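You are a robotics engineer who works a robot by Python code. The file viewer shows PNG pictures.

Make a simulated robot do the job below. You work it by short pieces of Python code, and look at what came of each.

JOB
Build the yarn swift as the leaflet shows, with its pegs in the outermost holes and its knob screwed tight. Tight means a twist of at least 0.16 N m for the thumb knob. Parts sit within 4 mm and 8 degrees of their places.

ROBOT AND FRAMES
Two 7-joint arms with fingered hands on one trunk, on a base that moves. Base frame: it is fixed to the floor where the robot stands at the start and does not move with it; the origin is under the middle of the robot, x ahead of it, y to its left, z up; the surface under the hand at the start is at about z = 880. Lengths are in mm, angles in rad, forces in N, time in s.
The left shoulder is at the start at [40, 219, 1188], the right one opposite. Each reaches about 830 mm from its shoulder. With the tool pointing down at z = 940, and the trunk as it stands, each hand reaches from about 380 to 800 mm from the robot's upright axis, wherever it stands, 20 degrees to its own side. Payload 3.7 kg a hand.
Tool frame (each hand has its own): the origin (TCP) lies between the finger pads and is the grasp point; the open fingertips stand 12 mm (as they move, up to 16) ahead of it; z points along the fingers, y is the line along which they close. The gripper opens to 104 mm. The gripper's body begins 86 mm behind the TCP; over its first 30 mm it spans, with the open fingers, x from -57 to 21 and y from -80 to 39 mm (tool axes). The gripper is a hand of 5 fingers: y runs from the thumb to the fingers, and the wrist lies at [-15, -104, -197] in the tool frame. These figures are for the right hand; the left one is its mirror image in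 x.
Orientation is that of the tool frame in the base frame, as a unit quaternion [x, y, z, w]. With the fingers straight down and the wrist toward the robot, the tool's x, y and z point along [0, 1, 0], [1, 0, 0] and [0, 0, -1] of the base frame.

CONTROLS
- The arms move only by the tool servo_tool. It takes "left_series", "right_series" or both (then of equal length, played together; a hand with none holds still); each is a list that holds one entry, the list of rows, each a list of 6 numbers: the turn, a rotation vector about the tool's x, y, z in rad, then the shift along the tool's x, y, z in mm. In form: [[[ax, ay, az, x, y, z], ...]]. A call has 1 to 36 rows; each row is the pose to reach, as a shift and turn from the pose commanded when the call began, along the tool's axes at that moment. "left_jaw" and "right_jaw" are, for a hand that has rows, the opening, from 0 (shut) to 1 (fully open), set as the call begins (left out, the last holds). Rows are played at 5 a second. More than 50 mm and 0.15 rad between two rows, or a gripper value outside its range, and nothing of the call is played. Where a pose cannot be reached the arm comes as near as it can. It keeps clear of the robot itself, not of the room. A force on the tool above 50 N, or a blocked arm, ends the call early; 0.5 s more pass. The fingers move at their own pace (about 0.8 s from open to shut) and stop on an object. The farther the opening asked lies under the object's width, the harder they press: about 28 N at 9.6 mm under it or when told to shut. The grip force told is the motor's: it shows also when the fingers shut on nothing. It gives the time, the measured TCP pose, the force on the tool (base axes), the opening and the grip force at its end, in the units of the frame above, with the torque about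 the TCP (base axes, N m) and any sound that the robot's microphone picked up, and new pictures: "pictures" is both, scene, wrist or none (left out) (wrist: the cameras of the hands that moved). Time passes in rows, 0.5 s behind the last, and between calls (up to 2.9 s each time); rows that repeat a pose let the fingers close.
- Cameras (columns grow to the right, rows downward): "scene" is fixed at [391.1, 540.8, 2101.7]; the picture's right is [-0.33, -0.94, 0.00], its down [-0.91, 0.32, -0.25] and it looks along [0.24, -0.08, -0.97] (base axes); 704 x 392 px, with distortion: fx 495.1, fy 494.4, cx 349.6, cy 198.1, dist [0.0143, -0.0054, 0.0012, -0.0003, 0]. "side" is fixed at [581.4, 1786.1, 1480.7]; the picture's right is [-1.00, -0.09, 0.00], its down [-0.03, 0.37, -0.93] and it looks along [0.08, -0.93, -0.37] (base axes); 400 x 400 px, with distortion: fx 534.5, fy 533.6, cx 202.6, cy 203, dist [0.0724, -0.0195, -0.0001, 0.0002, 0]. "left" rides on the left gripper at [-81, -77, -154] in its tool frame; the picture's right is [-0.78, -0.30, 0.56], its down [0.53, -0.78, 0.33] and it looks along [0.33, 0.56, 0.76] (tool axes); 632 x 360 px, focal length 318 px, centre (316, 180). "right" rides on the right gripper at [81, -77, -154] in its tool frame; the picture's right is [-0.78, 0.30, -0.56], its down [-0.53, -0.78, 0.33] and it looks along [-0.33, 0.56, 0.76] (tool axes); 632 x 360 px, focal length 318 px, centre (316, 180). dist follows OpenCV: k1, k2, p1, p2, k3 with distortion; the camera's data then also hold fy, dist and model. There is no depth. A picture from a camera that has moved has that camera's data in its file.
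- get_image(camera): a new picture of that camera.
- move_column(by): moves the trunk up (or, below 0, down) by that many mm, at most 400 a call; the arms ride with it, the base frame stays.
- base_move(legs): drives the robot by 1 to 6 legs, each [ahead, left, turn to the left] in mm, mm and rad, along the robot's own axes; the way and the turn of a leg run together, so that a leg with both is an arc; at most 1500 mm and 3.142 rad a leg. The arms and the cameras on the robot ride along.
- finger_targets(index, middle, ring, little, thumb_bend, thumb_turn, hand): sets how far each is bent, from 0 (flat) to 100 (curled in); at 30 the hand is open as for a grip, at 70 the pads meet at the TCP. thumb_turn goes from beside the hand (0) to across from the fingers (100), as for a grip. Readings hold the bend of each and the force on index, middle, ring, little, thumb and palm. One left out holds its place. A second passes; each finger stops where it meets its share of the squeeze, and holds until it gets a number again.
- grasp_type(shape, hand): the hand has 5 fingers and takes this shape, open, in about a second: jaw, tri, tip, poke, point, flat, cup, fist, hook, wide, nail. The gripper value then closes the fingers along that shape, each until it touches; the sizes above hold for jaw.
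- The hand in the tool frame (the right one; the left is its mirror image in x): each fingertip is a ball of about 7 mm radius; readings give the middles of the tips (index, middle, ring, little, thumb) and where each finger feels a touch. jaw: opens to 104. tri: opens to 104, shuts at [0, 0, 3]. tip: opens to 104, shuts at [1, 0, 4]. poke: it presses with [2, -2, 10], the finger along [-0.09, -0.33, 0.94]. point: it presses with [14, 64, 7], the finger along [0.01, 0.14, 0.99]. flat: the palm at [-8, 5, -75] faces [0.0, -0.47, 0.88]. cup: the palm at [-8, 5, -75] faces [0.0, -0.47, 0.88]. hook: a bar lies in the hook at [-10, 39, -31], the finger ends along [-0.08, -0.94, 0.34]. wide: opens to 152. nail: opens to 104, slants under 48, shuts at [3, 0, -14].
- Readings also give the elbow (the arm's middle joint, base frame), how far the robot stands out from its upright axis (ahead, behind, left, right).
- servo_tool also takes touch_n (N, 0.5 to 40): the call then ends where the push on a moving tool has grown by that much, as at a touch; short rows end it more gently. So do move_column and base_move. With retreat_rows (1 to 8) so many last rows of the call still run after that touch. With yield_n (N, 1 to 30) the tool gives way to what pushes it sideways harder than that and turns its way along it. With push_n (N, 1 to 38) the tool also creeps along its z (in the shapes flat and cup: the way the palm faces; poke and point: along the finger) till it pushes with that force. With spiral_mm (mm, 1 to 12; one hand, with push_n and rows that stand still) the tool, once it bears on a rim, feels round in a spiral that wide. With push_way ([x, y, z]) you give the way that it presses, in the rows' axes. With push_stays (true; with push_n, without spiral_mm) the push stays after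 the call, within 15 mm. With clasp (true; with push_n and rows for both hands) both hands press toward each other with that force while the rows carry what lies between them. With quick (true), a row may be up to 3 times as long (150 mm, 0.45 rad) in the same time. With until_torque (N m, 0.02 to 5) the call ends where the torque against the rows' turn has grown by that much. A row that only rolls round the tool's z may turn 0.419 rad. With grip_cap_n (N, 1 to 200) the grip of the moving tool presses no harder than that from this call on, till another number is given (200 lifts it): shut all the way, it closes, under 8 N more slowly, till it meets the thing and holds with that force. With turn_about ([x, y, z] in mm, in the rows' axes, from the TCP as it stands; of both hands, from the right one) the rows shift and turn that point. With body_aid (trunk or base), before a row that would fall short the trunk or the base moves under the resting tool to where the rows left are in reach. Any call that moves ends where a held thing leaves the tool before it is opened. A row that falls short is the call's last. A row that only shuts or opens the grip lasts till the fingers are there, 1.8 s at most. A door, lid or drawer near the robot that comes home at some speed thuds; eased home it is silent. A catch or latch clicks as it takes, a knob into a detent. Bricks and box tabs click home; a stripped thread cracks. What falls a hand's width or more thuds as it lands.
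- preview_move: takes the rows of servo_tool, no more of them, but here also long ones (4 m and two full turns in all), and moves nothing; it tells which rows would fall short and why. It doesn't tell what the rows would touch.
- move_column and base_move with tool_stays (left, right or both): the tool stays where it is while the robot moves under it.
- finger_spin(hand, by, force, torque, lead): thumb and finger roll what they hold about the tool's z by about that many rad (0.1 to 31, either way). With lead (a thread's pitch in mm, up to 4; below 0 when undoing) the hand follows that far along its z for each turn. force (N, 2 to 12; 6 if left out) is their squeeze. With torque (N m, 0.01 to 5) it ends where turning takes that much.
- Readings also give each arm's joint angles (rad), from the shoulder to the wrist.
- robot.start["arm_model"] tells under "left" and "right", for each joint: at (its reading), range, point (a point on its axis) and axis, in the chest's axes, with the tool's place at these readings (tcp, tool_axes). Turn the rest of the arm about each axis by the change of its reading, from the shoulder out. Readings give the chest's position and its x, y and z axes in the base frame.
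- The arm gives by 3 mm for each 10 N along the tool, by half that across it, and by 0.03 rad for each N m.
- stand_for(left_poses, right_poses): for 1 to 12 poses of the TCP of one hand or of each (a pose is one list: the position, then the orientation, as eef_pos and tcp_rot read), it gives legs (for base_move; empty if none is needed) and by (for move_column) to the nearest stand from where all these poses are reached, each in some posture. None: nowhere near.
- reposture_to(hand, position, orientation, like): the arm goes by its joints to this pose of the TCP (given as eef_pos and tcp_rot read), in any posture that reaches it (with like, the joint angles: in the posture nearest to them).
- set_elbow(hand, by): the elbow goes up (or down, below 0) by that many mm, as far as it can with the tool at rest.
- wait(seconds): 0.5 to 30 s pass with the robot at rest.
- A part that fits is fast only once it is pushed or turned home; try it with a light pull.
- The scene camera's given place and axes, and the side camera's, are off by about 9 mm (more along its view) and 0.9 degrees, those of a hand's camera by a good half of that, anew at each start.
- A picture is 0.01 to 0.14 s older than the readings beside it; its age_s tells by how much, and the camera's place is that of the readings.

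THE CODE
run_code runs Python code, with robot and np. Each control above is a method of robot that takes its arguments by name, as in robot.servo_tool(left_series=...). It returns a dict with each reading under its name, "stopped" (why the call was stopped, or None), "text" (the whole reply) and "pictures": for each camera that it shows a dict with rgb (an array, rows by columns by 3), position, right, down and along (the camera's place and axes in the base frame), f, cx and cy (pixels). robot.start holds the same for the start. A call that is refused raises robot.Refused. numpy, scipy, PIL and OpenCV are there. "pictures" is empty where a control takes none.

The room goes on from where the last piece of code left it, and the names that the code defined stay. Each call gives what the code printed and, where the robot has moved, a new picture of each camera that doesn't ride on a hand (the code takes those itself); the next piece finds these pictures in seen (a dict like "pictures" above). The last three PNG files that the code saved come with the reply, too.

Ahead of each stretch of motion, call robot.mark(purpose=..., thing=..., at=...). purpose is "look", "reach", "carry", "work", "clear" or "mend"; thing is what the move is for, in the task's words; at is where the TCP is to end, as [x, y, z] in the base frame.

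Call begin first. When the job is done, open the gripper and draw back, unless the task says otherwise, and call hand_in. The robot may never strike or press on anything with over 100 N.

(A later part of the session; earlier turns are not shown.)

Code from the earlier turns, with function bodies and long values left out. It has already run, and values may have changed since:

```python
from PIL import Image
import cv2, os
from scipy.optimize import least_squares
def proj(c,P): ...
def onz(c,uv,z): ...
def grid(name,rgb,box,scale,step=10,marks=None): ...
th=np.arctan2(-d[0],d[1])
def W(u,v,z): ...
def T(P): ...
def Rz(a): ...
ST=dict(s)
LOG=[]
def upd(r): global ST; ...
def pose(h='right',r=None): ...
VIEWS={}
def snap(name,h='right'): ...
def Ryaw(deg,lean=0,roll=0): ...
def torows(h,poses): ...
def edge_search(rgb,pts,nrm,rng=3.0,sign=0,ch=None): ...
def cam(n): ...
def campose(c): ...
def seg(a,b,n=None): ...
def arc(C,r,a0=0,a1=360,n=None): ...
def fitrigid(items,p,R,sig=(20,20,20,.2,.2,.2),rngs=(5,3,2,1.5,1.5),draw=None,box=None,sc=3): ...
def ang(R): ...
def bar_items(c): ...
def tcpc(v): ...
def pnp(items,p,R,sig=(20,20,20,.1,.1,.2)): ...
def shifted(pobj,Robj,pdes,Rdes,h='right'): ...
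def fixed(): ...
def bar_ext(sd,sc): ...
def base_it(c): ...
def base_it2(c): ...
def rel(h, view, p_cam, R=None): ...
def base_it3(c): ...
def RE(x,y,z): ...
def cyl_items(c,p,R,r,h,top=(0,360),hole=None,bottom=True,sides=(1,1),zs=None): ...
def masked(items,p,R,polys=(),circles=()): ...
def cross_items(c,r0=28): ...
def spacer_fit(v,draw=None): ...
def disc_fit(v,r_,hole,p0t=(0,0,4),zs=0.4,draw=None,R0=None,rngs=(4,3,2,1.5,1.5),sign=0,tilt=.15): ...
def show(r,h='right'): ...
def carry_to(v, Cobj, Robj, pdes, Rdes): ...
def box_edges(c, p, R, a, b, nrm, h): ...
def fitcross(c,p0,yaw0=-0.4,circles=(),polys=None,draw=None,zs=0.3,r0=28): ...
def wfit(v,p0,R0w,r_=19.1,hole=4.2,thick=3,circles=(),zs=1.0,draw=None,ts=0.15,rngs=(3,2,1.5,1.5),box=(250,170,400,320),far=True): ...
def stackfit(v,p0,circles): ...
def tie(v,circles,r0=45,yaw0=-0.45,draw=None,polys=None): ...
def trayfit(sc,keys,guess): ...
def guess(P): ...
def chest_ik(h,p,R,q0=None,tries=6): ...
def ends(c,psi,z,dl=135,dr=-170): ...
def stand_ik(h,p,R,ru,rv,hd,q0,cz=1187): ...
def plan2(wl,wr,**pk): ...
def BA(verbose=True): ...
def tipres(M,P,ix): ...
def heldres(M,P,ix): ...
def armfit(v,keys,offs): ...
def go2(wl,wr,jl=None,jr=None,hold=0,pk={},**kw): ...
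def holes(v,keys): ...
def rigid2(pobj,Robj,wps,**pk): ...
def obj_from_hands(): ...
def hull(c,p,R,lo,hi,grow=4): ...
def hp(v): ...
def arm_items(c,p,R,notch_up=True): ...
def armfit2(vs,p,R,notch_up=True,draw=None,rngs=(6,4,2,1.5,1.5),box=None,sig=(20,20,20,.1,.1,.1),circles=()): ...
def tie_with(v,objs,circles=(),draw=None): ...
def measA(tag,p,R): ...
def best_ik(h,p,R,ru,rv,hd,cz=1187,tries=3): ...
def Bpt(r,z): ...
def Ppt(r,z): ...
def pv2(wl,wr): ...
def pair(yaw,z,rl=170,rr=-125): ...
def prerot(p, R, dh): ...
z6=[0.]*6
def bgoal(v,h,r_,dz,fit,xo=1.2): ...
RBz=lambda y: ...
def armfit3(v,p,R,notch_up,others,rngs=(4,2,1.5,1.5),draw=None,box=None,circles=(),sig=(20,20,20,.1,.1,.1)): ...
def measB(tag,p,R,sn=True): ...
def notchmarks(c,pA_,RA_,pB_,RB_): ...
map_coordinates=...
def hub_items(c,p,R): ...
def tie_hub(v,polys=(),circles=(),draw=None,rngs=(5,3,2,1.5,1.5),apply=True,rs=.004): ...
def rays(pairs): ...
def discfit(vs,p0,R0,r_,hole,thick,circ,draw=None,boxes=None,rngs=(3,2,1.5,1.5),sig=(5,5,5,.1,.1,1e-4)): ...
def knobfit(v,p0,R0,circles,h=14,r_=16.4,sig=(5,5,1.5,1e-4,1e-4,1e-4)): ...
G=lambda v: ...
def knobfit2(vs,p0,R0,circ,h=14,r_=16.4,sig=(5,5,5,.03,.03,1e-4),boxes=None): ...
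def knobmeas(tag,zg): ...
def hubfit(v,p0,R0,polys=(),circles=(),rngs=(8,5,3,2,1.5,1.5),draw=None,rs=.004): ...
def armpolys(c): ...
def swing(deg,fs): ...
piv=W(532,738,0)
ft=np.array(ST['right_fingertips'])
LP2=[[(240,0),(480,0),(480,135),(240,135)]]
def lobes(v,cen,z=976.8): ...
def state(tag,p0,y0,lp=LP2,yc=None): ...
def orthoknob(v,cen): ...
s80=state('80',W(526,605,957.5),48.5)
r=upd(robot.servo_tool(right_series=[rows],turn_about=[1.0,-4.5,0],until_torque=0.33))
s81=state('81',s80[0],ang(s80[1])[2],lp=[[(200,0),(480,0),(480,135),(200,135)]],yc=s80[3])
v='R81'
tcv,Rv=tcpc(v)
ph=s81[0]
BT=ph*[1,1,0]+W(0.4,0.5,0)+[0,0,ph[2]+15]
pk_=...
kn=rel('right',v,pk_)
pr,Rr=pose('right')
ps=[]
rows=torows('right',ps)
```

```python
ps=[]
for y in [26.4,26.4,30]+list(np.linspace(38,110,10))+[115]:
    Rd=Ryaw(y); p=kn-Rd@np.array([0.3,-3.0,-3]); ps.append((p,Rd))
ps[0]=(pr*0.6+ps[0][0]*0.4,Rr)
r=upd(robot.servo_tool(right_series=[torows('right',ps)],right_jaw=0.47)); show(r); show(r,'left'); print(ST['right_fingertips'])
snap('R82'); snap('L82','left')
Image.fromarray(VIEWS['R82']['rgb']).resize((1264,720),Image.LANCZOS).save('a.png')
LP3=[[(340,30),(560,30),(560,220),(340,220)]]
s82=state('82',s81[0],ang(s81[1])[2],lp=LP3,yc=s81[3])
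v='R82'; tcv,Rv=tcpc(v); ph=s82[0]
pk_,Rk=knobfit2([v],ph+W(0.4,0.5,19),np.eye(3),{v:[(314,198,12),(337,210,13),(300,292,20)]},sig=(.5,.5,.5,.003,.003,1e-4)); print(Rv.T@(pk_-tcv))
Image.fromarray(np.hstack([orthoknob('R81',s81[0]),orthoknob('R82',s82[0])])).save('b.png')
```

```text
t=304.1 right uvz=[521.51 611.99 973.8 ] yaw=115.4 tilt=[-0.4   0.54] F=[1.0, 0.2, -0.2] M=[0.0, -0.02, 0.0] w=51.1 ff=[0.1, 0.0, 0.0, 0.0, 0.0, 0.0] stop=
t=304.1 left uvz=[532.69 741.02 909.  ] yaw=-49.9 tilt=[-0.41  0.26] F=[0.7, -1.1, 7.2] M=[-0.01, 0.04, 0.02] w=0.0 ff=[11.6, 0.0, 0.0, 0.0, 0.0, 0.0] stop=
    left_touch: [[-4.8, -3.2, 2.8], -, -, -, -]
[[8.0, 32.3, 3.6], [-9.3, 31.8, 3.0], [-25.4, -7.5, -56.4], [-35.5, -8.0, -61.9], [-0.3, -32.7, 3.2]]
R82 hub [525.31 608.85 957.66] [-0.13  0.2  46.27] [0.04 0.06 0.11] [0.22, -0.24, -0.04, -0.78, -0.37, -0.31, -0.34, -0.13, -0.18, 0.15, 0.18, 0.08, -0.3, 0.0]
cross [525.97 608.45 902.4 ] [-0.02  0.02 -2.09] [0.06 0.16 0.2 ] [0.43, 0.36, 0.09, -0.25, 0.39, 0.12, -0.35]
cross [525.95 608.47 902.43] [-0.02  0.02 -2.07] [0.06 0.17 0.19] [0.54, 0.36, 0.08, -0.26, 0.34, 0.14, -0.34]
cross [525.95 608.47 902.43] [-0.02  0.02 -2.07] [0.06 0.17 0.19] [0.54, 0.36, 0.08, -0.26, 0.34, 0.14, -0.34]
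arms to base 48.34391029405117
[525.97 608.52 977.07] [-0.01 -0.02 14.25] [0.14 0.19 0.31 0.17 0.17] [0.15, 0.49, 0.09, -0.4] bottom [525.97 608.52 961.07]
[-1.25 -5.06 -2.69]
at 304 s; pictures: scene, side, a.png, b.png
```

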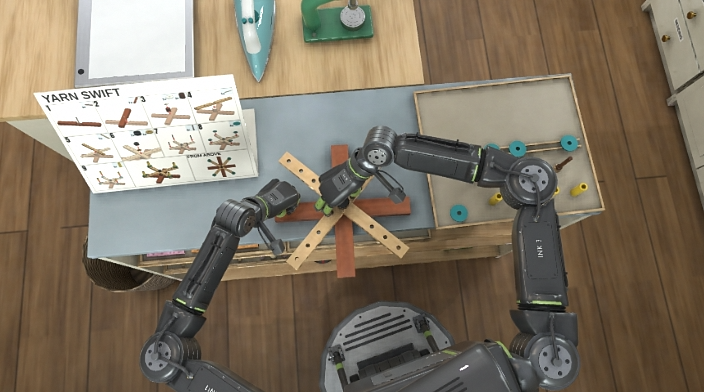

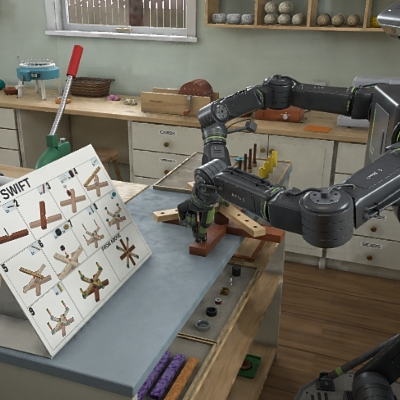

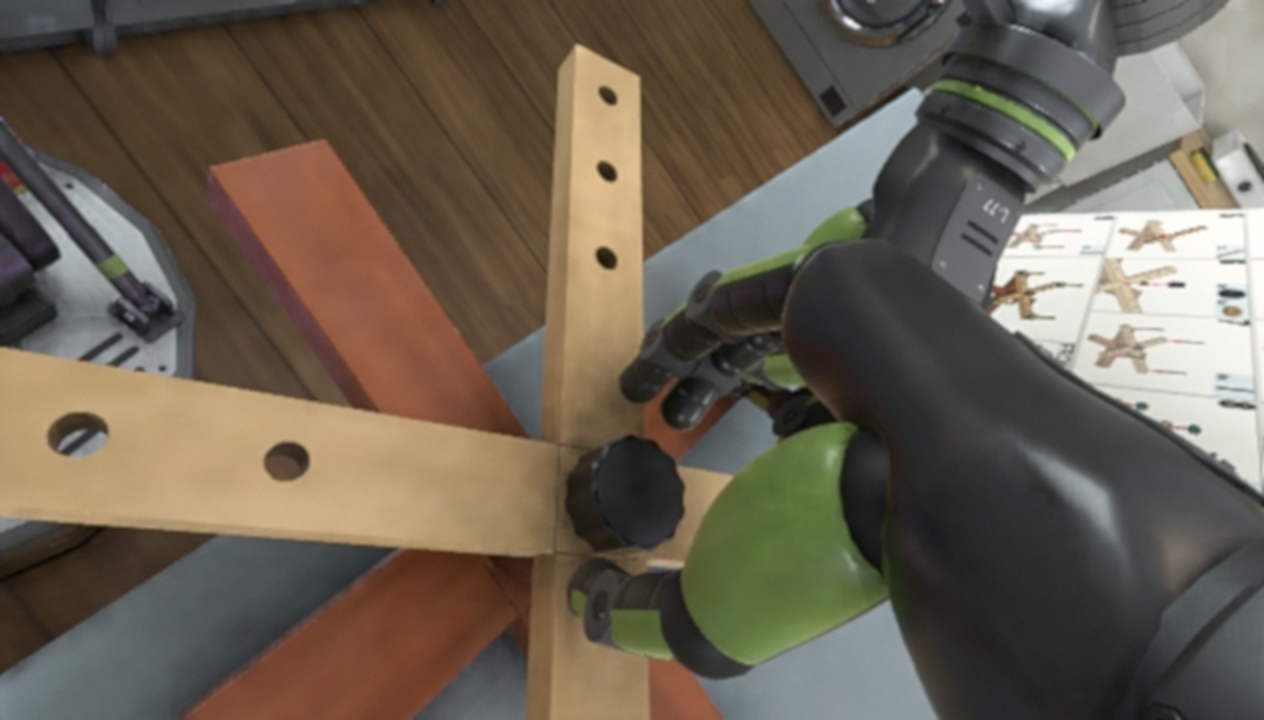

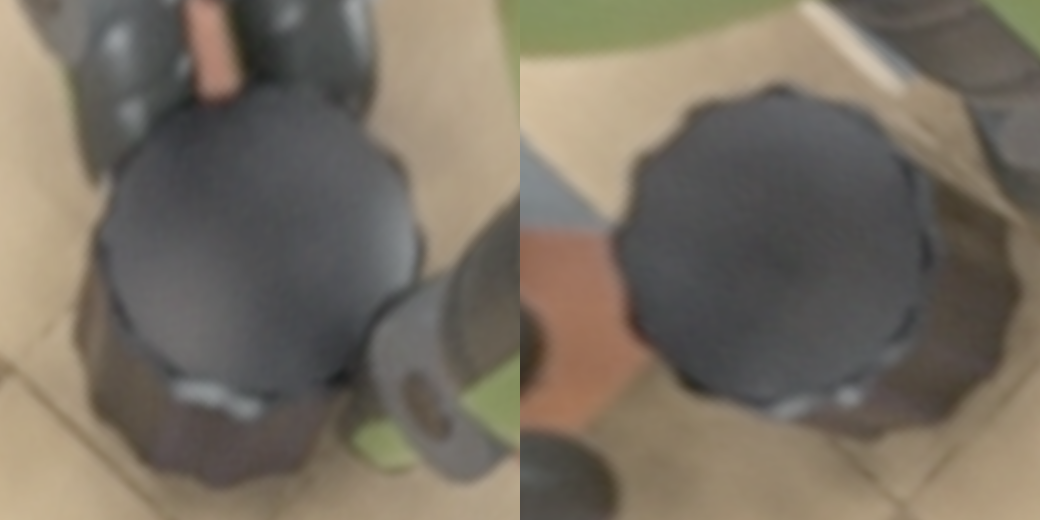

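```python
r=upd(robot.servo_tool(right_series=[[[0,0,0,-1.4,-1.8,0.2]]*4],right_jaw=0,grip_cap_n=16)); show(r); print(ST['right_fingertips'])
snap('R83'); s83=state('83',s82[0],ang(s82[1])[2],lp=LP3,yc=s82[3])
tcv,Rv=tcpc('R83'); kt=Rv.T@(s83[2]*[1,1,0]+[0,0,977]-tcv); print(kt)
ft=np.array(ST['right_fingertips'])
if abs(ft[4,0])<3 and ST['right_width']>20:
    rows=[[0,0,0.065*i,0,0,0] for i in range(1,13)]
    r=upd(robot.servo_tool(right_series=[rows],turn_about=[float(kt[0]),float(kt[1]),0],until_torque=0.25)); show(r); show(r,'left'); print(ST['right_fingertips']); print([l for l in r['text'].split('\n') if 'stopped' in l or 'sound' in l])
    snap('R84'); snap('L84','left')
    s84=state('84',s83[0],ang(s83[1])[2],lp=[[(260,0),(560,0),(560,200),(340,200),(260,120)]],yc=s83[3])
    tcv,Rv=tcpc('R84'); print(Rv.T@(s84[2]*[1,1,0]+[0,0,977]-tcv))
    Image.fromarray(np.hstack([orthoknob('R82',s82[0]),orthoknob('R83',s83[0]),orthoknob('R84',s84[0])])).save('b.png')
    Image.fromarray(VIEWS['R84']['rgb']).resize((1264,720),Image.LANCZOS).save('a.png')
```

```text
t=305.4 right uvz=[524.15 610.91 973.  ] yaw=115.2 tilt=[-0.27  0.43] F=[-0.17, 0.4, -0.19] M=[0.03, 0.01, -0.01] w=29.3 ff=[1.1, 0.1, 0.0, 0.0, 0.2, 0.0] stop=
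    right_touch: [[5.6, 13.9, 3.6], -, -, -, -]
[[9.8, 19.4, 4.3], [-8.5, 18.3, 3.9], [-25.4, -7.5, -56.4], [-35.5, -8.0, -61.9], [-0.5, -26.7, 3.4]]
R83 hub [525.5  609.34 958.4 ] [-0.31  0.27 46.22] [0.04 0.06 0.11] [0.19, -0.23, -0.05, -0.84, -0.22, -0.24, -0.27, -0.12, -0.19, 0.15, 0.06, 0.04, -0.33, -0.14]
cross [526.23 608.87 902.84] [-0.02  0.02 -2.15] [0.07 0.15 0.21] [0.24, 0.32, 0.12, -0.31, 0.53, 0.2, -0.51]
cross [526.22 608.87 902.88] [-0.02  0.02 -2.14] [0.07 0.15 0.2 ] [0.28, 0.32, 0.13, -0.33, 0.47, 0.2, -0.5]
cross [526.22 608.87 902.89] [-0.02  0.02 -2.14] [0.07 0.15 0.2 ] [0.28, 0.32, 0.13, -0.33, 0.47, 0.2, -0.5]
arms to base 48.35794758787009
[ 0.57 -3.24 -2.14]
t=309.9 right uvz=[527.58 610.03 973.9 ] yaw=70.3 tilt=[-0.19  0.54] F=[2.8, -1.8, -0.3] M=[0.03, -0.03, 0.16] w=15.2 ff=[9.5, 5.0, 0.0, 0.1, 14.9, 0.0] stop=
    right_touch: [[8.6, 12.2, 4.5], [-4.8, 5.1, 8.6], -, -, [-0.5, -17.0, 1.7]]
t=309.9 left uvz=[532.79 740.63 909.5 ] yaw=-49.9 tilt=[-0.27  0.17] F=[-1.1, 0.4, 9.2] M=[-0.03, -0.02, 0.0] w=0.0 ff=[9.4, 0.0, 0.0, 0.1, 0.0, 0.0] stop=
    left_touch: [[-3.6, -3.2, 3.0], -, -, -, -]
[[9.1, 13.8, 3.8], [-8.8, 8.6, 2.8], [-24.7, -4.4, -66.0], [-36.4, -5.8, -70.6], [-2.3, -18.3, 2.8]]
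[]
R84 hub [523.21 602.79 956.6 ] [-0.03 -0.32 45.17] [0.15 0.1  0.3 ] [0.1, -0.05, -0.06, -0.22, -0.25, 0.28, 0.2, -0.07, 0.12, -0.38, 0.21, None]
cross [517.02 599.58 899.3 ] [-0.   -0.   -4.07] [0.25 0.1  0.44] [0.01, 0.1, -0.11, 0.03, -0.03, -0.01]
cross [517.37 599.71 898.57] [-0.   -0.   -4.04] [0.26 0.1  0.44] [0.04, -0.05, 0.01, -0.01, -0.14]
cross [517.31 599.53 898.55] [-0.    0.   -4.07] [0.26 0.09 0.43] [0.02, -0.05, -0.06, -0.01, -0.18]
arms to base 49.24020453714131
[  4.35 -14.04  -3.58]
at 310 s; pictures: scene, side, b.png, a.png
```

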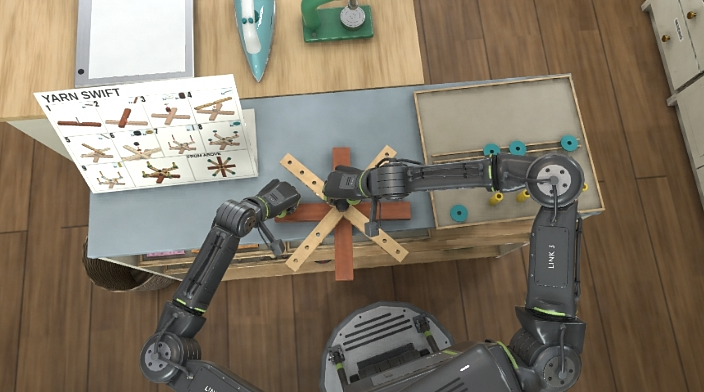

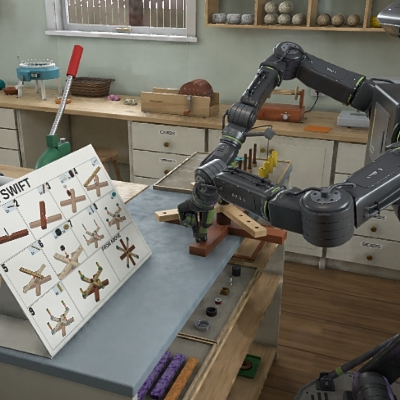

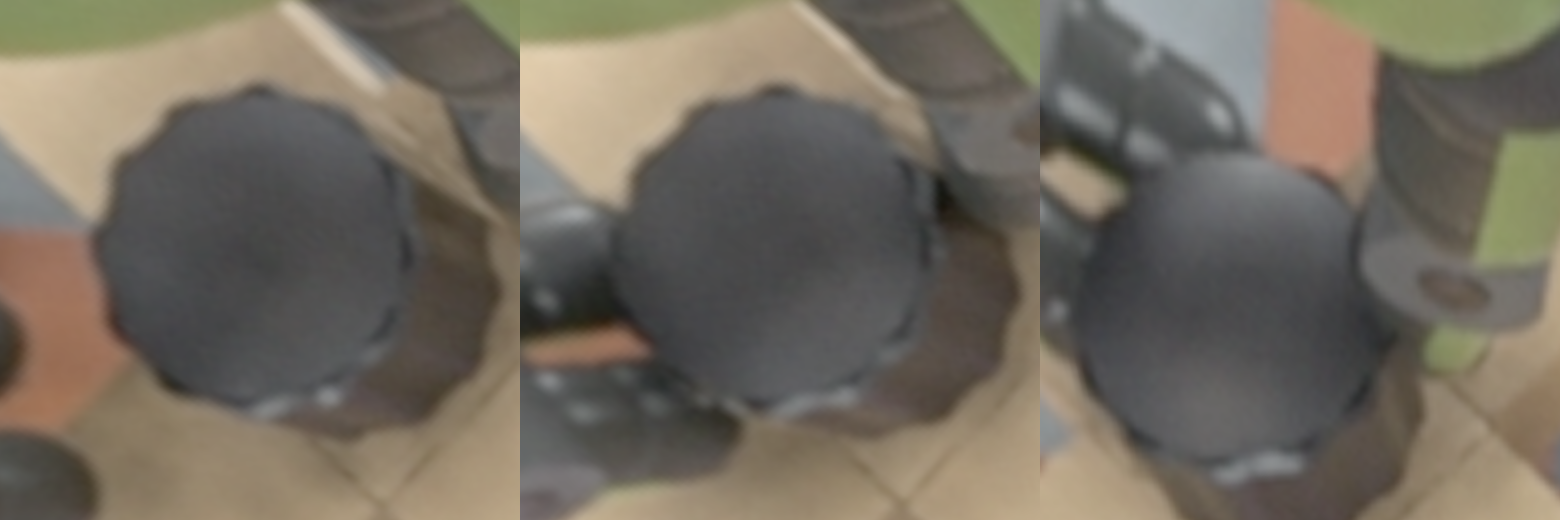

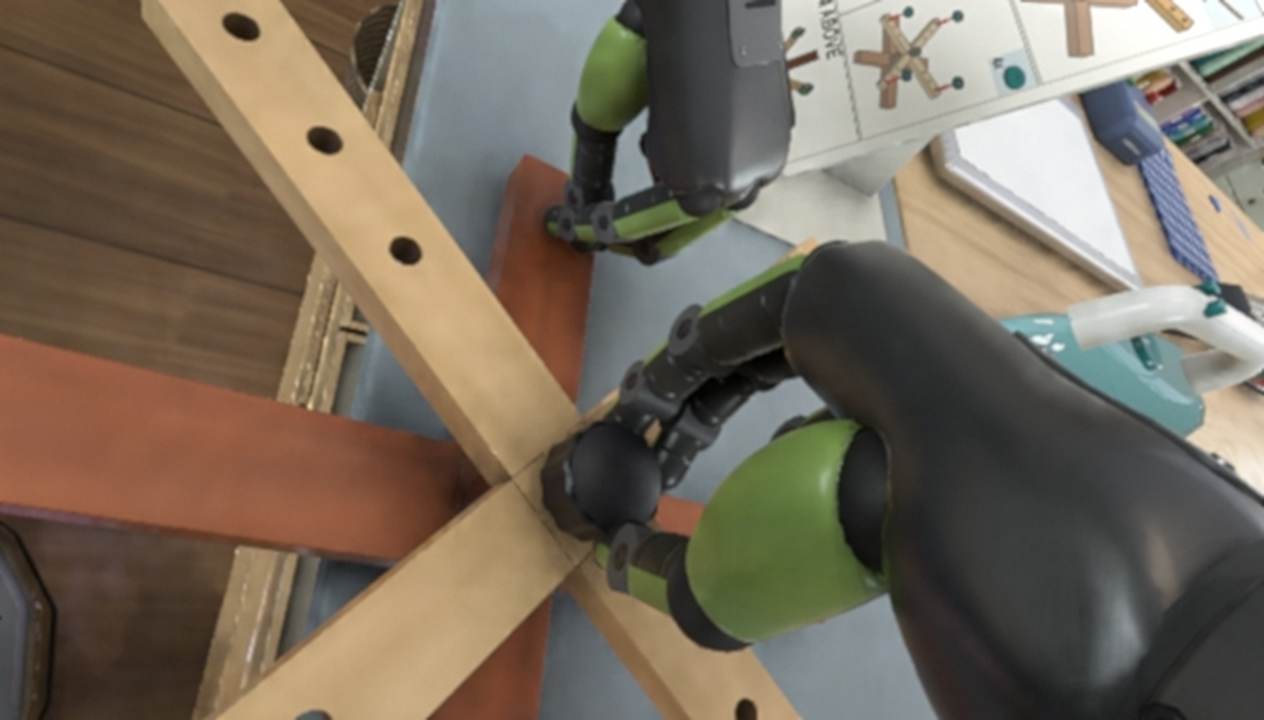

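```python
def lobefit(v,p0,circles,h=14,r0=16.3,amp=0.55,ret=False):
    c=cam(v); d=c['position']-p0; a0=np.arctan2(d[1],d[0]); out=[]
    def contour(p,phi,ts,z):
        r=r0+amp*np.cos(12*(ts-phi)); return p+np.c_[r*np.cos(ts),r*np.sin(ts),np.full(len(ts),z)]
    tb=a0+np.radians(np.arange(-72,72,2.)); tt=a0+np.radians(np.arange(100,260,2.))
    p=p0.copy(); data=None
    for rng in (5,3,2.5):
        data=[]
        for ts,z in ((tb,-h),(tt,0)):
            X=p+np.c_[r0*np.cos(ts),r0*np.sin(ts),np.full(len(ts),z)]; a=proj(c,X); t=proj(c,X+0.01*np.c_[-np.sin(ts),np.cos(ts),0*ts])-a; t/=np.linalg.norm(t,axis=1)[:,None]; n=np.c_[t[:,1],-t[:,0]]
            q,w,ok=edge_search(c['rgb'],a,n,rng); ok&=w>0.35*np.percentile(w,80)
            for cx,cy,rr in circles: ok&=np.hypot(a[:,0]-cx,a[:,1]-cy)>rr
            Q=np.array([onz(c,qq,p[2]+z) for qq in q[ok]]).reshape(-1,3); data.append(Q)
        Q=np.vstack(data)
        so=least_squares(lambda x:np.r_[np.hypot(Q[:,0]-x[0],Q[:,1]-x[1])-r0,0.1*(x-p[:2])],p[:2],loss='cauchy',f_scale=0.7); p[:2]=so.x
    res=[]
    for Q in data:
        if len(Q)<12: res.append(None); continue
        tq=np.arctan2(Q[:,1]-p[1],Q[:,0]-p[0])-th; rq=np.hypot(Q[:,0]-p[0],Q[:,1]-p[1]); tm=np.angle(np.exp(1j*tq).mean()); dt=np.angle(np.exp(1j*(tq-tm)))
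        A=np.c_[np.cos(12*tq),np.sin(12*tq),np.ones(len(tq)),dt,dt**2]; x=np.linalg.lstsq(A,rq,rcond=None)[0]
        res.append((round(np.degrees(np.arctan2(x[1],x[0]))/12%30,1),round(np.hypot(x[0],x[1]),2),round(float(np.std(A@x-rq)),2),len(Q)))
    tcv,Rv=tcpc(v); print(v,T(p),'phase(bottom,top)',res,'tool',Rv.T@(p-tcv)); return p
def fingercirc(v):
    tcv,Rv=tcpc(v); st=VIEWS[v]['st']; q=proj(cam(v),np.array(st['right_fingertips'])@Rv.T+tcv)
    return [(q[0,0],q[0,1],13),(q[4,0],q[4,1],17),(q[4,0]+14,q[4,1]+10,19)]+([(q[1,0],q[1,1],13),(q[1,0]+8,q[1,1]-10,13)] if st['right_shape']=='tri' else [])
for v,kt in (('R75',(19,-2.6)),('R76',(0,-1.5)),('R77',(27.9,3.8)),('R79',(0.3,-3.5)),('R80',(3,-4)),('R81',(6,-6)),('R82',(-1.2,-5)),('R83',(0.5,-3.2)),('R84',(7,-5))):
    tcv,Rv=tcpc(v); zt={'R75':-2.8,'R76':-4,'R77':-2.8,'R79':-2.7,'R80':-3.3,'R81':-3.6,'R82':-2.7,'R83':-2.6,'R84':-3}[v]
    lobefit(v,tcv+Rv@[kt[0],kt[1],zt],fingercirc(v))
```

```text
R75 [510.43 613.33 976.97] phase(bottom,top) [(np.float64(21.6), np.float64(0.4), 0.1, 67), (np.float64(22.1), np.float64(0.4), 0.1, 63)] tool [18.95 -2.81 -2.8 ]
R76 [510.54 613.39 976.88] phase(bottom,top) [(np.float64(21.4), np.float64(0.39), 0.28, 71), (np.float64(22.2), np.float64(0.41), 0.12, 75)] tool [-0.32 -1.61 -4.  ]
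R77 [500.63 612.96 976.69] phase(bottom,top) [(np.float64(19.6), np.float64(0.44), 0.13, 69), (np.float64(17.8), np.float64(0.43), 0.07, 63)] tool [27.74  3.68 -2.8 ]
R79 [501.31 610.33 975.87] phase(bottom,top) [(np.float64(19.2), np.float64(0.4), 0.06, 48), (np.float64(21.2), np.float64(0.48), 0.1, 45)] tool [-0.8  -3.23 -2.7 ]
R80 [523.94 606.82 976.86] phase(bottom,top) [(np.float64(27.7), np.float64(0.42), 0.09, 50), (np.float64(2.2), np.float64(0.32), 0.34, 36)] tool [ 2.25 -5.28 -3.3 ]
R81 [523.42 606.45 976.67] phase(bottom,top) [(np.float64(28.0), np.float64(0.45), 0.09, 63), (np.float64(2.0), np.float64(0.38), 0.05, 25)] tool [ 5.8 -6.5 -3.6]
R82 [525.9  608.56 977.08] phase(bottom,top) [(np.float64(29.0), np.float64(0.48), 0.19, 63), (np.float64(28.2), np.float64(0.45), 0.08, 80)] tool [-1.21 -5.   -2.7 ]
R83 [526.33 609.04 977.46] phase(bottom,top) [(np.float64(28.5), np.float64(0.42), 0.09, 53), (np.float64(0.2), np.float64(0.46), 0.06, 43)] tool [ 0.4  -3.13 -2.6 ]
R84 [516.82 608.88 976.49] phase(bottom,top) [(np.float64(25.8), np.float64(0.4), 0.08, 67), (np.float64(2.0), np.float64(0.16), 0.1, 20)] tool [ 7.93 -5.39 -2.99]
at 310 s; pictures: none, as the robot has not moved
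```

```python
tgt=np.array([-2.3,-3.2,-3.6]); cur=np.array([7.9,-5.4,-3.0]); d=cur-tgt
rows=[z6]+[[0,0,0,*[float(x) for x in d*f]] for f in (0.15,0.5,0.85,1)]
r=upd(robot.servo_tool(right_series=[rows],right_jaw=0.47)); show(r); print(ST['right_fingertips'])
snap('R85'); LP4=[[(260,0),(560,0),(560,200),(340,200),(260,120)]]
s85=state('85',W(516.5,609,957.5),44.3,lp=LP4,yc=-4.1)
tcv,Rv=tcpc('R85'); p85=lobefit('R85',s85[0]+[0,0,19],fingercirc('R85')); kt=Rv.T@(p85-tcv)
Image.fromarray(VIEWS['R85']['rgb']).resize((1264,720),Image.LANCZOS).save('a.png')
```

```text
t=312.0 right uvz=[515.88 611.39 974.  ] yaw=70.2 tilt=[0.32 0.26] F=[-0.1, 0.0, -0.1] M=[-0.03, -0.03, -0.01] w=48.9 ff=[0.0, 0.1, 0.0, 0.0, 0.1, 0.1] stop=
[[9.6, 32.0, 4.4], [-9.5, 31.5, 3.4], [-25.0, -7.5, -55.0], [-36.2, -7.5, -61.9], [-0.4, -31.9, 3.6]]
R85 hub [518.07 608.3  957.97] [-0.27 -0.33 44.97] [0.08 0.05 0.14] [0.1, -0.03, -0.07, -0.39, -0.27, -0.27, 0.3, -0.18, -0.09, -0.37, 0.17, -0.29]
cross [520.08 608.44 899.89] [ 0.01 -0.01 -3.75] [0.2  0.08 0.35] [0.14, 0.46, -0.1, 0.01, 0.02, 0.76]
cross [520.17 608.45 899.51] [ 0.01 -0.   -3.8 ] [0.2  0.08 0.35] [0.11, 0.44, -0.05, -0.05, 0.08, 0.57]
cross [520.2  608.45 899.41] [ 0.01 -0.   -3.81] [0.2  0.08 0.35] [0.1, 0.43, -0.05, -0.07, 0.09, 0.53]
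arms to base 48.77847720436914
R85 [519.15 608.4  976.97] phase(bottom,top) [(np.float64(26.0), np.float64(0.46), 0.09, 64), (np.float64(26.3), np.float64(0.47), 0.12, 80)] tool [-3.67 -3.84 -2.25]
at 312 s; pictures: scene, side, a.png
```

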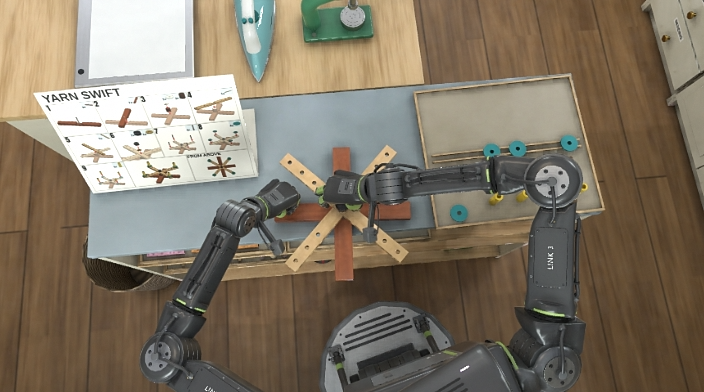

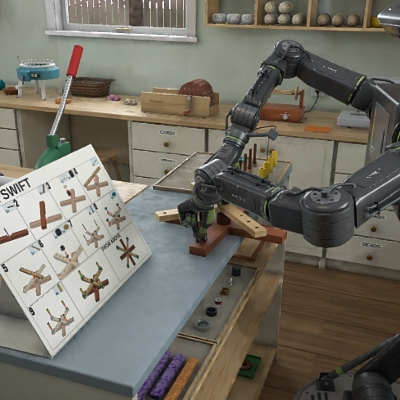

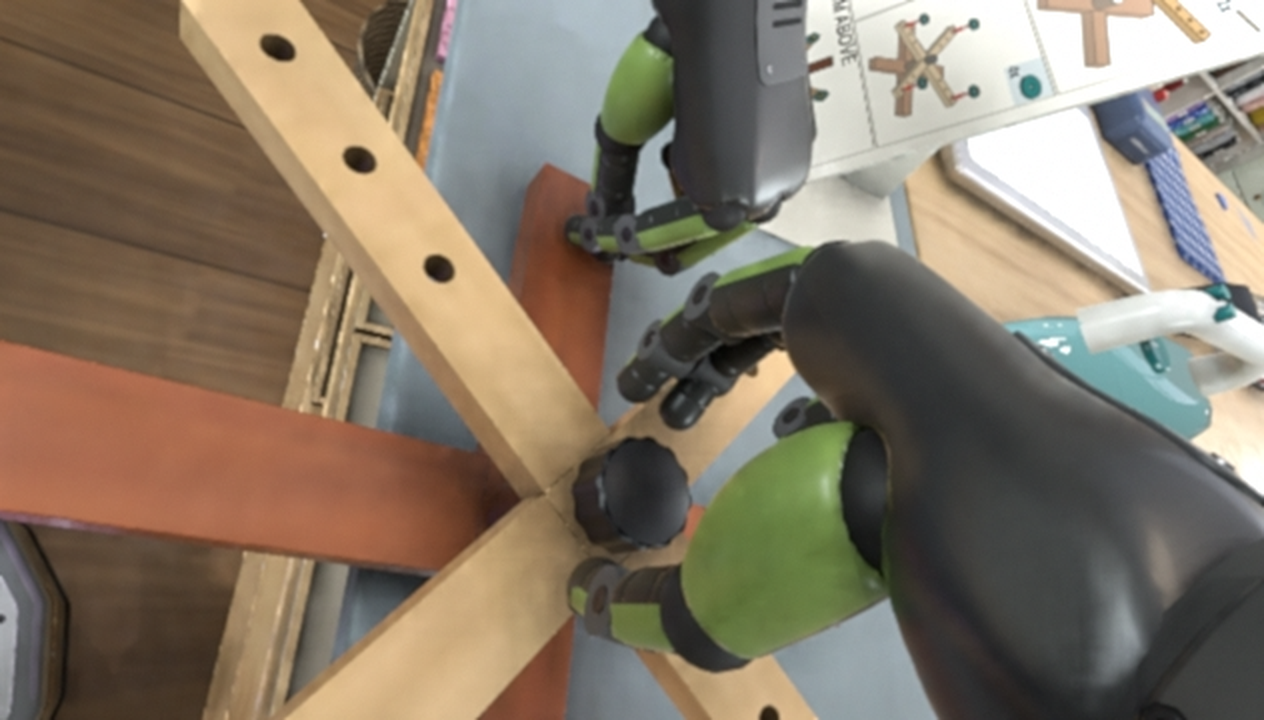

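```python
def maxis(kt):
    p,R=pose('right'); F=np.array(ST.get('right_mean force',ST['right_contact_force'])) if 'right_mean force' in LOG[-1] else np.array(ST['right_contact_force']); M=np.array(ST['right_moment'])
    return (M+np.cross(-(R@np.array([kt[0],kt[1],0]))/1000,F))[2]
r=upd(robot.servo_tool(right_series=[[[0,0,0,-1.2,-0.5,2.0]]],right_jaw=0,grip_cap_n=24)); show(r)
kt=np.array([-2.5,-3.3])
r=upd(robot.servo_tool(right_series=[[z6]*5])); show(r); print(ST['right_fingertips'],'M',maxis(kt))
snap('R86'); tcv,Rv=tcpc('R86'); p86=lobefit('R86',tcv+Rv@[-2.5,-3.3,-4.2],fingercirc('R86')); kt=Rv.T@(p86-tcv)
grid('a.png',G('R86'),(265,180,375,300),8,10)
```

```text
t=312.7 right uvz=[516.61 610.13 970.8 ] yaw=70.2 tilt=[0.21 0.3 ] F=[-0.1, -0.8, -0.3] M=[-0.01, -0.02, 0.04] w=33.3 ff=[0.0, 0.0, 0.0, 0.0, 0.7, 0.0] stop=
    right_touch: [-, -, -, -, [-0.3, -18.8, 2.9]]
t=314.4 right uvz=[516.49 611.03 971.6 ] yaw=70.2 tilt=[0.46 0.34] F=[-1.06, -0.32, 0.25] M=[-0.03, -0.01, -0.02] w=22.1 ff=[8.5, 9.1, 0.1, 0.1, 17.8, 0.1] stop=
    right_touch: [[5.4, 12.8, 4.2], [-7.9, 13.9, 3.8], -, -, [-0.8, -18.8, 3.4]]
[[8.9, 16.3, 3.8], [-8.5, 18.0, 5.1], [-24.7, -6.7, -64.0], [-35.0, -6.3, -68.9], [-0.2, -23.2, 3.5]] M -0.015546943859333274
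R86 [518.78 608.5  977.87] phase(bottom,top) [(np.float64(25.8), np.float64(0.42), 0.11, 45), (np.float64(27.5), np.float64(0.43), 0.19, 49)] tool [-3.39 -2.35 -4.21]
at 314 s; pictures: scene, side, a.png
```

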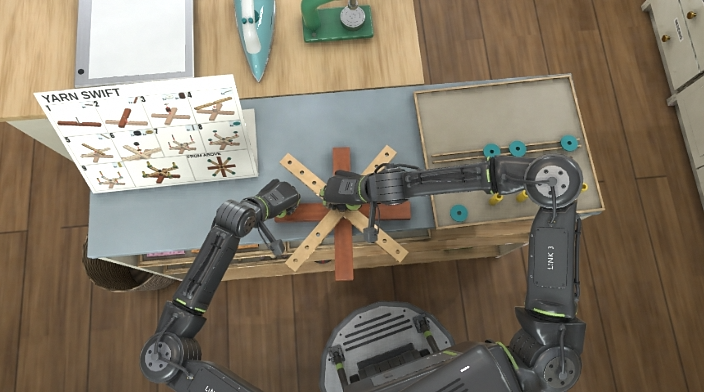

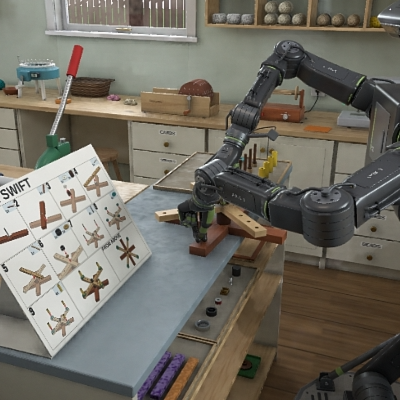

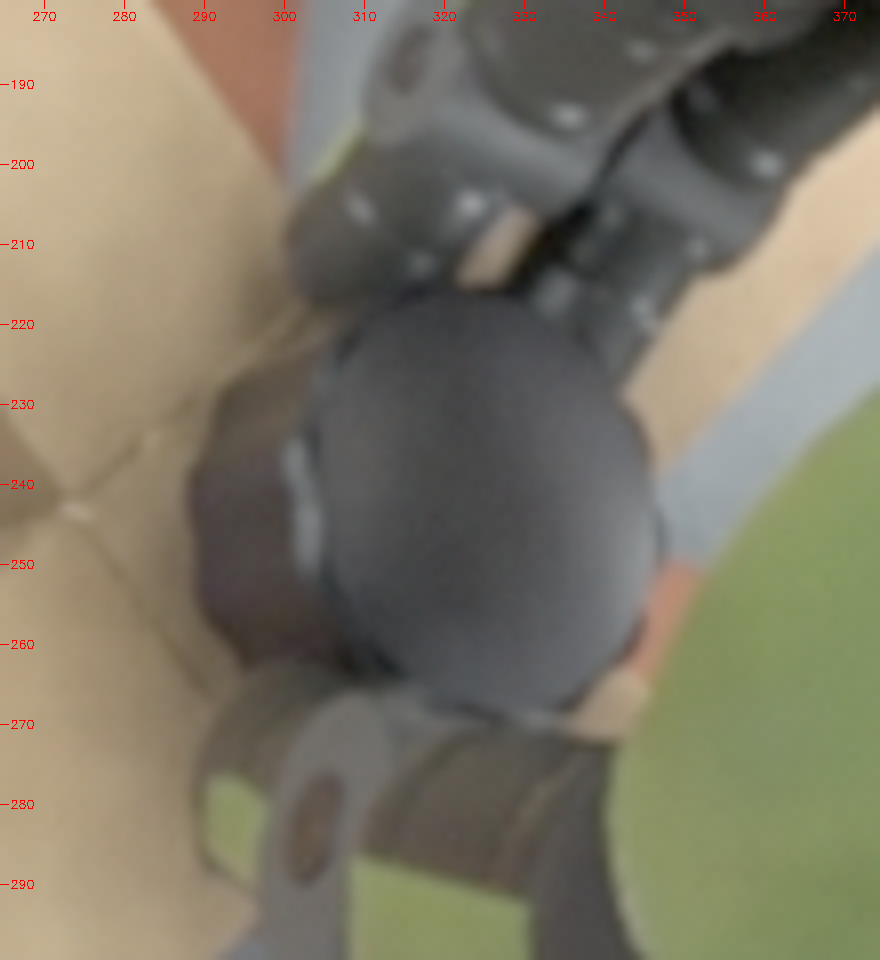

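```python
m=0
for i,da in enumerate((0.15,0.09,0.09,0.09)):
    rows=[[0,0,da*f,0,0,0] for f in (0.34,0.67,1)]
    r=upd(robot.servo_tool(right_series=[rows],turn_about=[float(kt[0]),float(kt[1]),0],until_torque=max(0.08,0.33-m))); show(r); print(ST['right_fingertips'],[l for l in r['text'].split('\n') if 'sound' in l])
    v='R87_%d'%i; snap(v); tcv,Rv=tcpc(v); p87=lobefit(v,tcv+Rv@[kt[0],kt[1],-4.2],fingercirc(v)); kt=Rv.T@(p87-tcv)
    m=maxis(kt); print('  M axis',round(m,3),'left',ST['left_contact_force'])
    if m>0.24 or r['stopped'] or kt[0]>4: break
grid('a.png',G(v),(265,180,375,300),8,10)
```

```text
t=315.4 right uvz=[515.91 610.88 971.4 ] yaw=62.1 tilt=[-0.13  0.3 ] F=[-3.1, 0.4, -0.4] M=[0.02, 0.04, 0.11] w=18.7 ff=[11.1, 12.8, 0.0, 0.0, 23.2, 0.0] stop=
    right_touch: [[6.5, 12.2, 4.2], [-8.1, 13.8, 4.1], -, -, [-4.1, -17.9, 3.7]]
[[10.1, 15.3, 4.4], [-8.5, 18.0, 5.1], [-26.6, -5.3, -66.0], [-36.8, -5.5, -70.4], [-3.1, -22.8, 2.8]] []
R87_0 [518.7  607.59 977.74] phase(bottom,top) [(np.float64(25.5), np.float64(0.53), 0.19, 43), (np.float64(25.5), np.float64(0.18), 0.33, 47)] tool [-5.07 -2.31 -4.21]
  M axis 0.125 left [0.4, -1.7, 8.2]
t=316.4 right uvz=[515.79 611.37 971.6 ] yaw=57.0 tilt=[0.09 0.21] F=[-3.2, 2.0, 0.6] M=[-0.01, -0.02, 0.21] w=18.5 ff=[12.7, 13.1, 0.1, 0.0, 22.8, 0.0] stop=
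    right_touch: [[7.0, 10.3, 4.4], [-6.7, 13.8, 3.2], -, -, [-2.3, -17.8, 2.9]]
[[9.9, 13.5, 3.6], [-8.5, 18.2, 4.7], [-25.0, -3.1, -65.2], [-36.8, -5.5, -70.4], [-1.4, -23.6, 2.4]] []
R87_1 [520.36 608.59 977.  ] phase(bottom,top) [(np.float64(27.7), np.float64(0.42), 0.11, 45), (np.float64(24.4), np.float64(0.36), 0.3, 52)] tool [-5.49 -2.19 -4.2 ]
  M axis 0.223 left [1.1, -1.6, 8.7]
t=317.3 right uvz=[516.2  611.78 971.6 ] yaw=52.0 tilt=[0.1  0.46] F=[-3.5, 1.4, -0.8] M=[-0.01, 0.01, 0.31] w=18.4 ff=[11.9, 13.1, 0.0, 0.1, 24.1, 0.0] stop=
    right_touch: [[8.1, 10.0, 3.9], [-6.7, 14.2, 3.9], -, -, [-2.0, -18.0, 2.3]]
[[9.9, 13.5, 3.6], [-7.7, 17.7, 3.1], [-25.0, -3.1, -65.2], [-36.8, -5.5, -70.4], [-1.4, -23.6, 2.4]] []
R87_2 [520.07 609.63 975.55] phase(bottom,top) [(np.float64(26.4), np.float64(0.5), 0.18, 44), (np.float64(22.6), np.float64(0.47), 0.29, 52)] tool [-5.69 -2.06 -4.2 ]
  M axis 0.328 left [0.6, -1.3, 8.4]
at 317 s; pictures: scene, side, a.png
```

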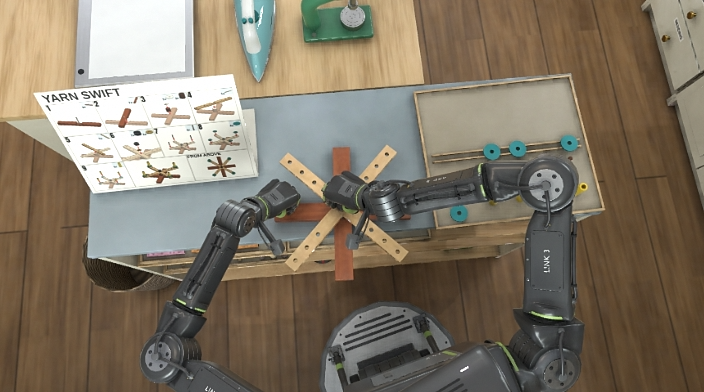

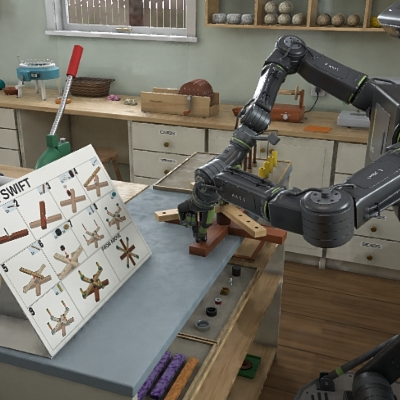

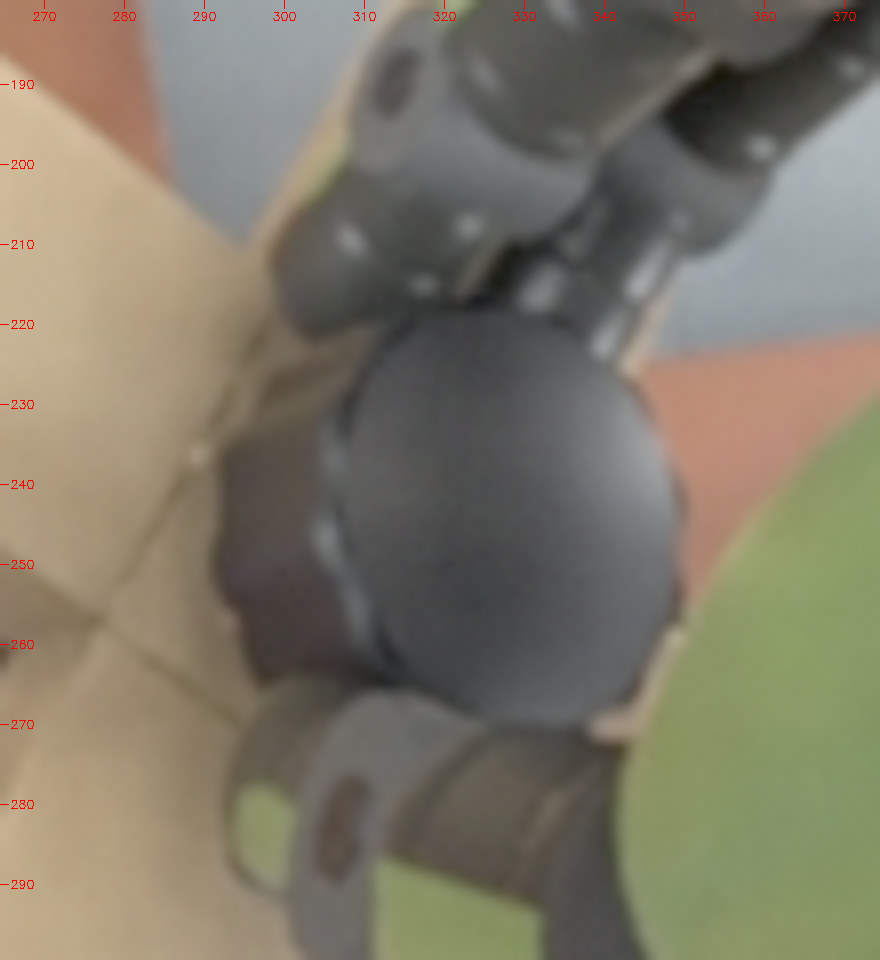

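```python
robot.mark(purpose="mend",thing="swift slid back to its place by the knob",at=[float(x) for x in W(529,611,972)])
pr,Rr=pose('right'); ax=pr+Rr@[kt[0],kt[1],0]; ps=[]
for f in (0.2,0.45,0.7,0.9,1):
    A=Rz(np.radians(6.0*f)); B=Rz(np.radians((6.0+7)*f)); axn=piv+A@(ax-piv); ps.append((axn+B@(pr-ax),B@Rr))
r=upd(robot.servo_tool(right_series=[torows('right',ps)],touch_n=10)); show(r); show(r,'left'); print(ST['right_fingertips'],maxis(kt))
pr,Rr=pose('right')
robot.mark(purpose="clear",thing="thumb knob",at=[float(x) for x in pr+[0,0,40]])
r=upd(robot.servo_tool(right_series=[[z6,z6]+[[0,0,0,0,0,-d] for d in (6,20,40)]],right_jaw=0.46)); show(r); show(r,'left')
snap('R88'); snap('L88','left')
s88=state('88',W(529,608,957.5),50,lp=[[(240,0),(560,0),(560,160),(240,160)]],yc=1)
p88=lobefit('R88',s88[0]+[0,0,19],fingercirc('R88'))
Image.fromarray(VIEWS['R88']['rgb']).resize((1264,720),Image.LANCZOS).save('a.png'); grid('b.png',G('L88'),(270,0,390,60),10,10)
```

```text
t=318.8 right uvz=[527.16 610.85 971.4 ] yaw=64.6 tilt=[0.09 0.58] F=[-5.3, 0.7, 0.5] M=[0.04, 0.02, 0.26] w=17.8 ff=[10.9, 11.1, 0.1, 0.0, 22.2, 0.0] stop=
    right_touch: [[6.9, 11.2, 4.2], [-8.8, 13.1, 4.2], -, -, [3.1, -19.3, 2.7]]
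t=318.8 left uvz=[533.95 740.92 909.3 ] yaw=-49.7 tilt=[-0.55  0.34] F=[1.8, -2.0, 9.4] M=[0.0, 0.05, 0.0] w=0.0 ff=[12.3, 0.1, 0.0, 0.0, 0.0, 0.1] stop=
    left_touch: [[-4.4, -3.3, 3.9], -, -, -, -]
[[9.9, 13.5, 3.6], [-9.4, 17.1, 3.6], [-25.0, -3.1, -65.2], [-36.8, -5.5, -70.4], [3.5, -23.7, 2.3]] 0.28547104471925583
t=321.9 right uvz=[ 532.02  609.2  1011.5 ] yaw=64.5 tilt=[0.08 0.22] F=[-0.3, 0.0, -0.5] M=[0.02, -0.02, 0.01] w=48.1 ff=[0.1, 0.0, 0.1, 0.0, 0.1, 0.1] stop=
t=321.9 left uvz=[533.93 741.02 909.2 ] yaw=-49.7 tilt=[-0.44  0.37] F=[1.4, -2.5, 8.5] M=[-0.01, 0.03, -0.01] w=0.0 ff=[11.7, 0.1, 0.1, 0.1, 0.0, 0.1] stop=
    left_touch: [[-2.7, -3.5, 4.0], -, -, -, -]
R88 hub [530.9  606.7  957.01] [-0.14 -0.65 48.46] [0.08 0.05 0.19] [0.09, 0.01, -0.15, -0.23, -0.06, -0.32, -0.19, 0.58, 0.01, -0.11, -0.27, 0.11, -0.19, 0.73]
cross [531.07 606.89 899.59] [ 0.01 -0.   -0.2 ] [0.19 0.06 0.38] [0.06, 0.12, -0.14, 0.82, 0.08, -0.06, -0.02]
cross [531.26 606.97 899.13] [ 0.   -0.   -0.19] [0.19 0.06 0.39] [0.04, 0.07, -0.11, 1.06, 0.04, -0.03, -0.06]
cross [531.31 606.98 899.02] [ 0.   -0.   -0.19] [0.19 0.06 0.39] [0.06, 0.06, -0.1, 1.11, 0.04, -0.01, -0.06]
arms to base 48.654947981118916
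R88 [530.67 606.82 976.01] phase(bottom,top) [(np.float64(27.4), np.float64(0.38), 0.14, 72), (np.float64(26.8), np.float64(0.44), 0.09, 58)] tool [ 0.08 -3.95 35.08]
at 322 s; pictures: scene, side, a.png, b.png
```

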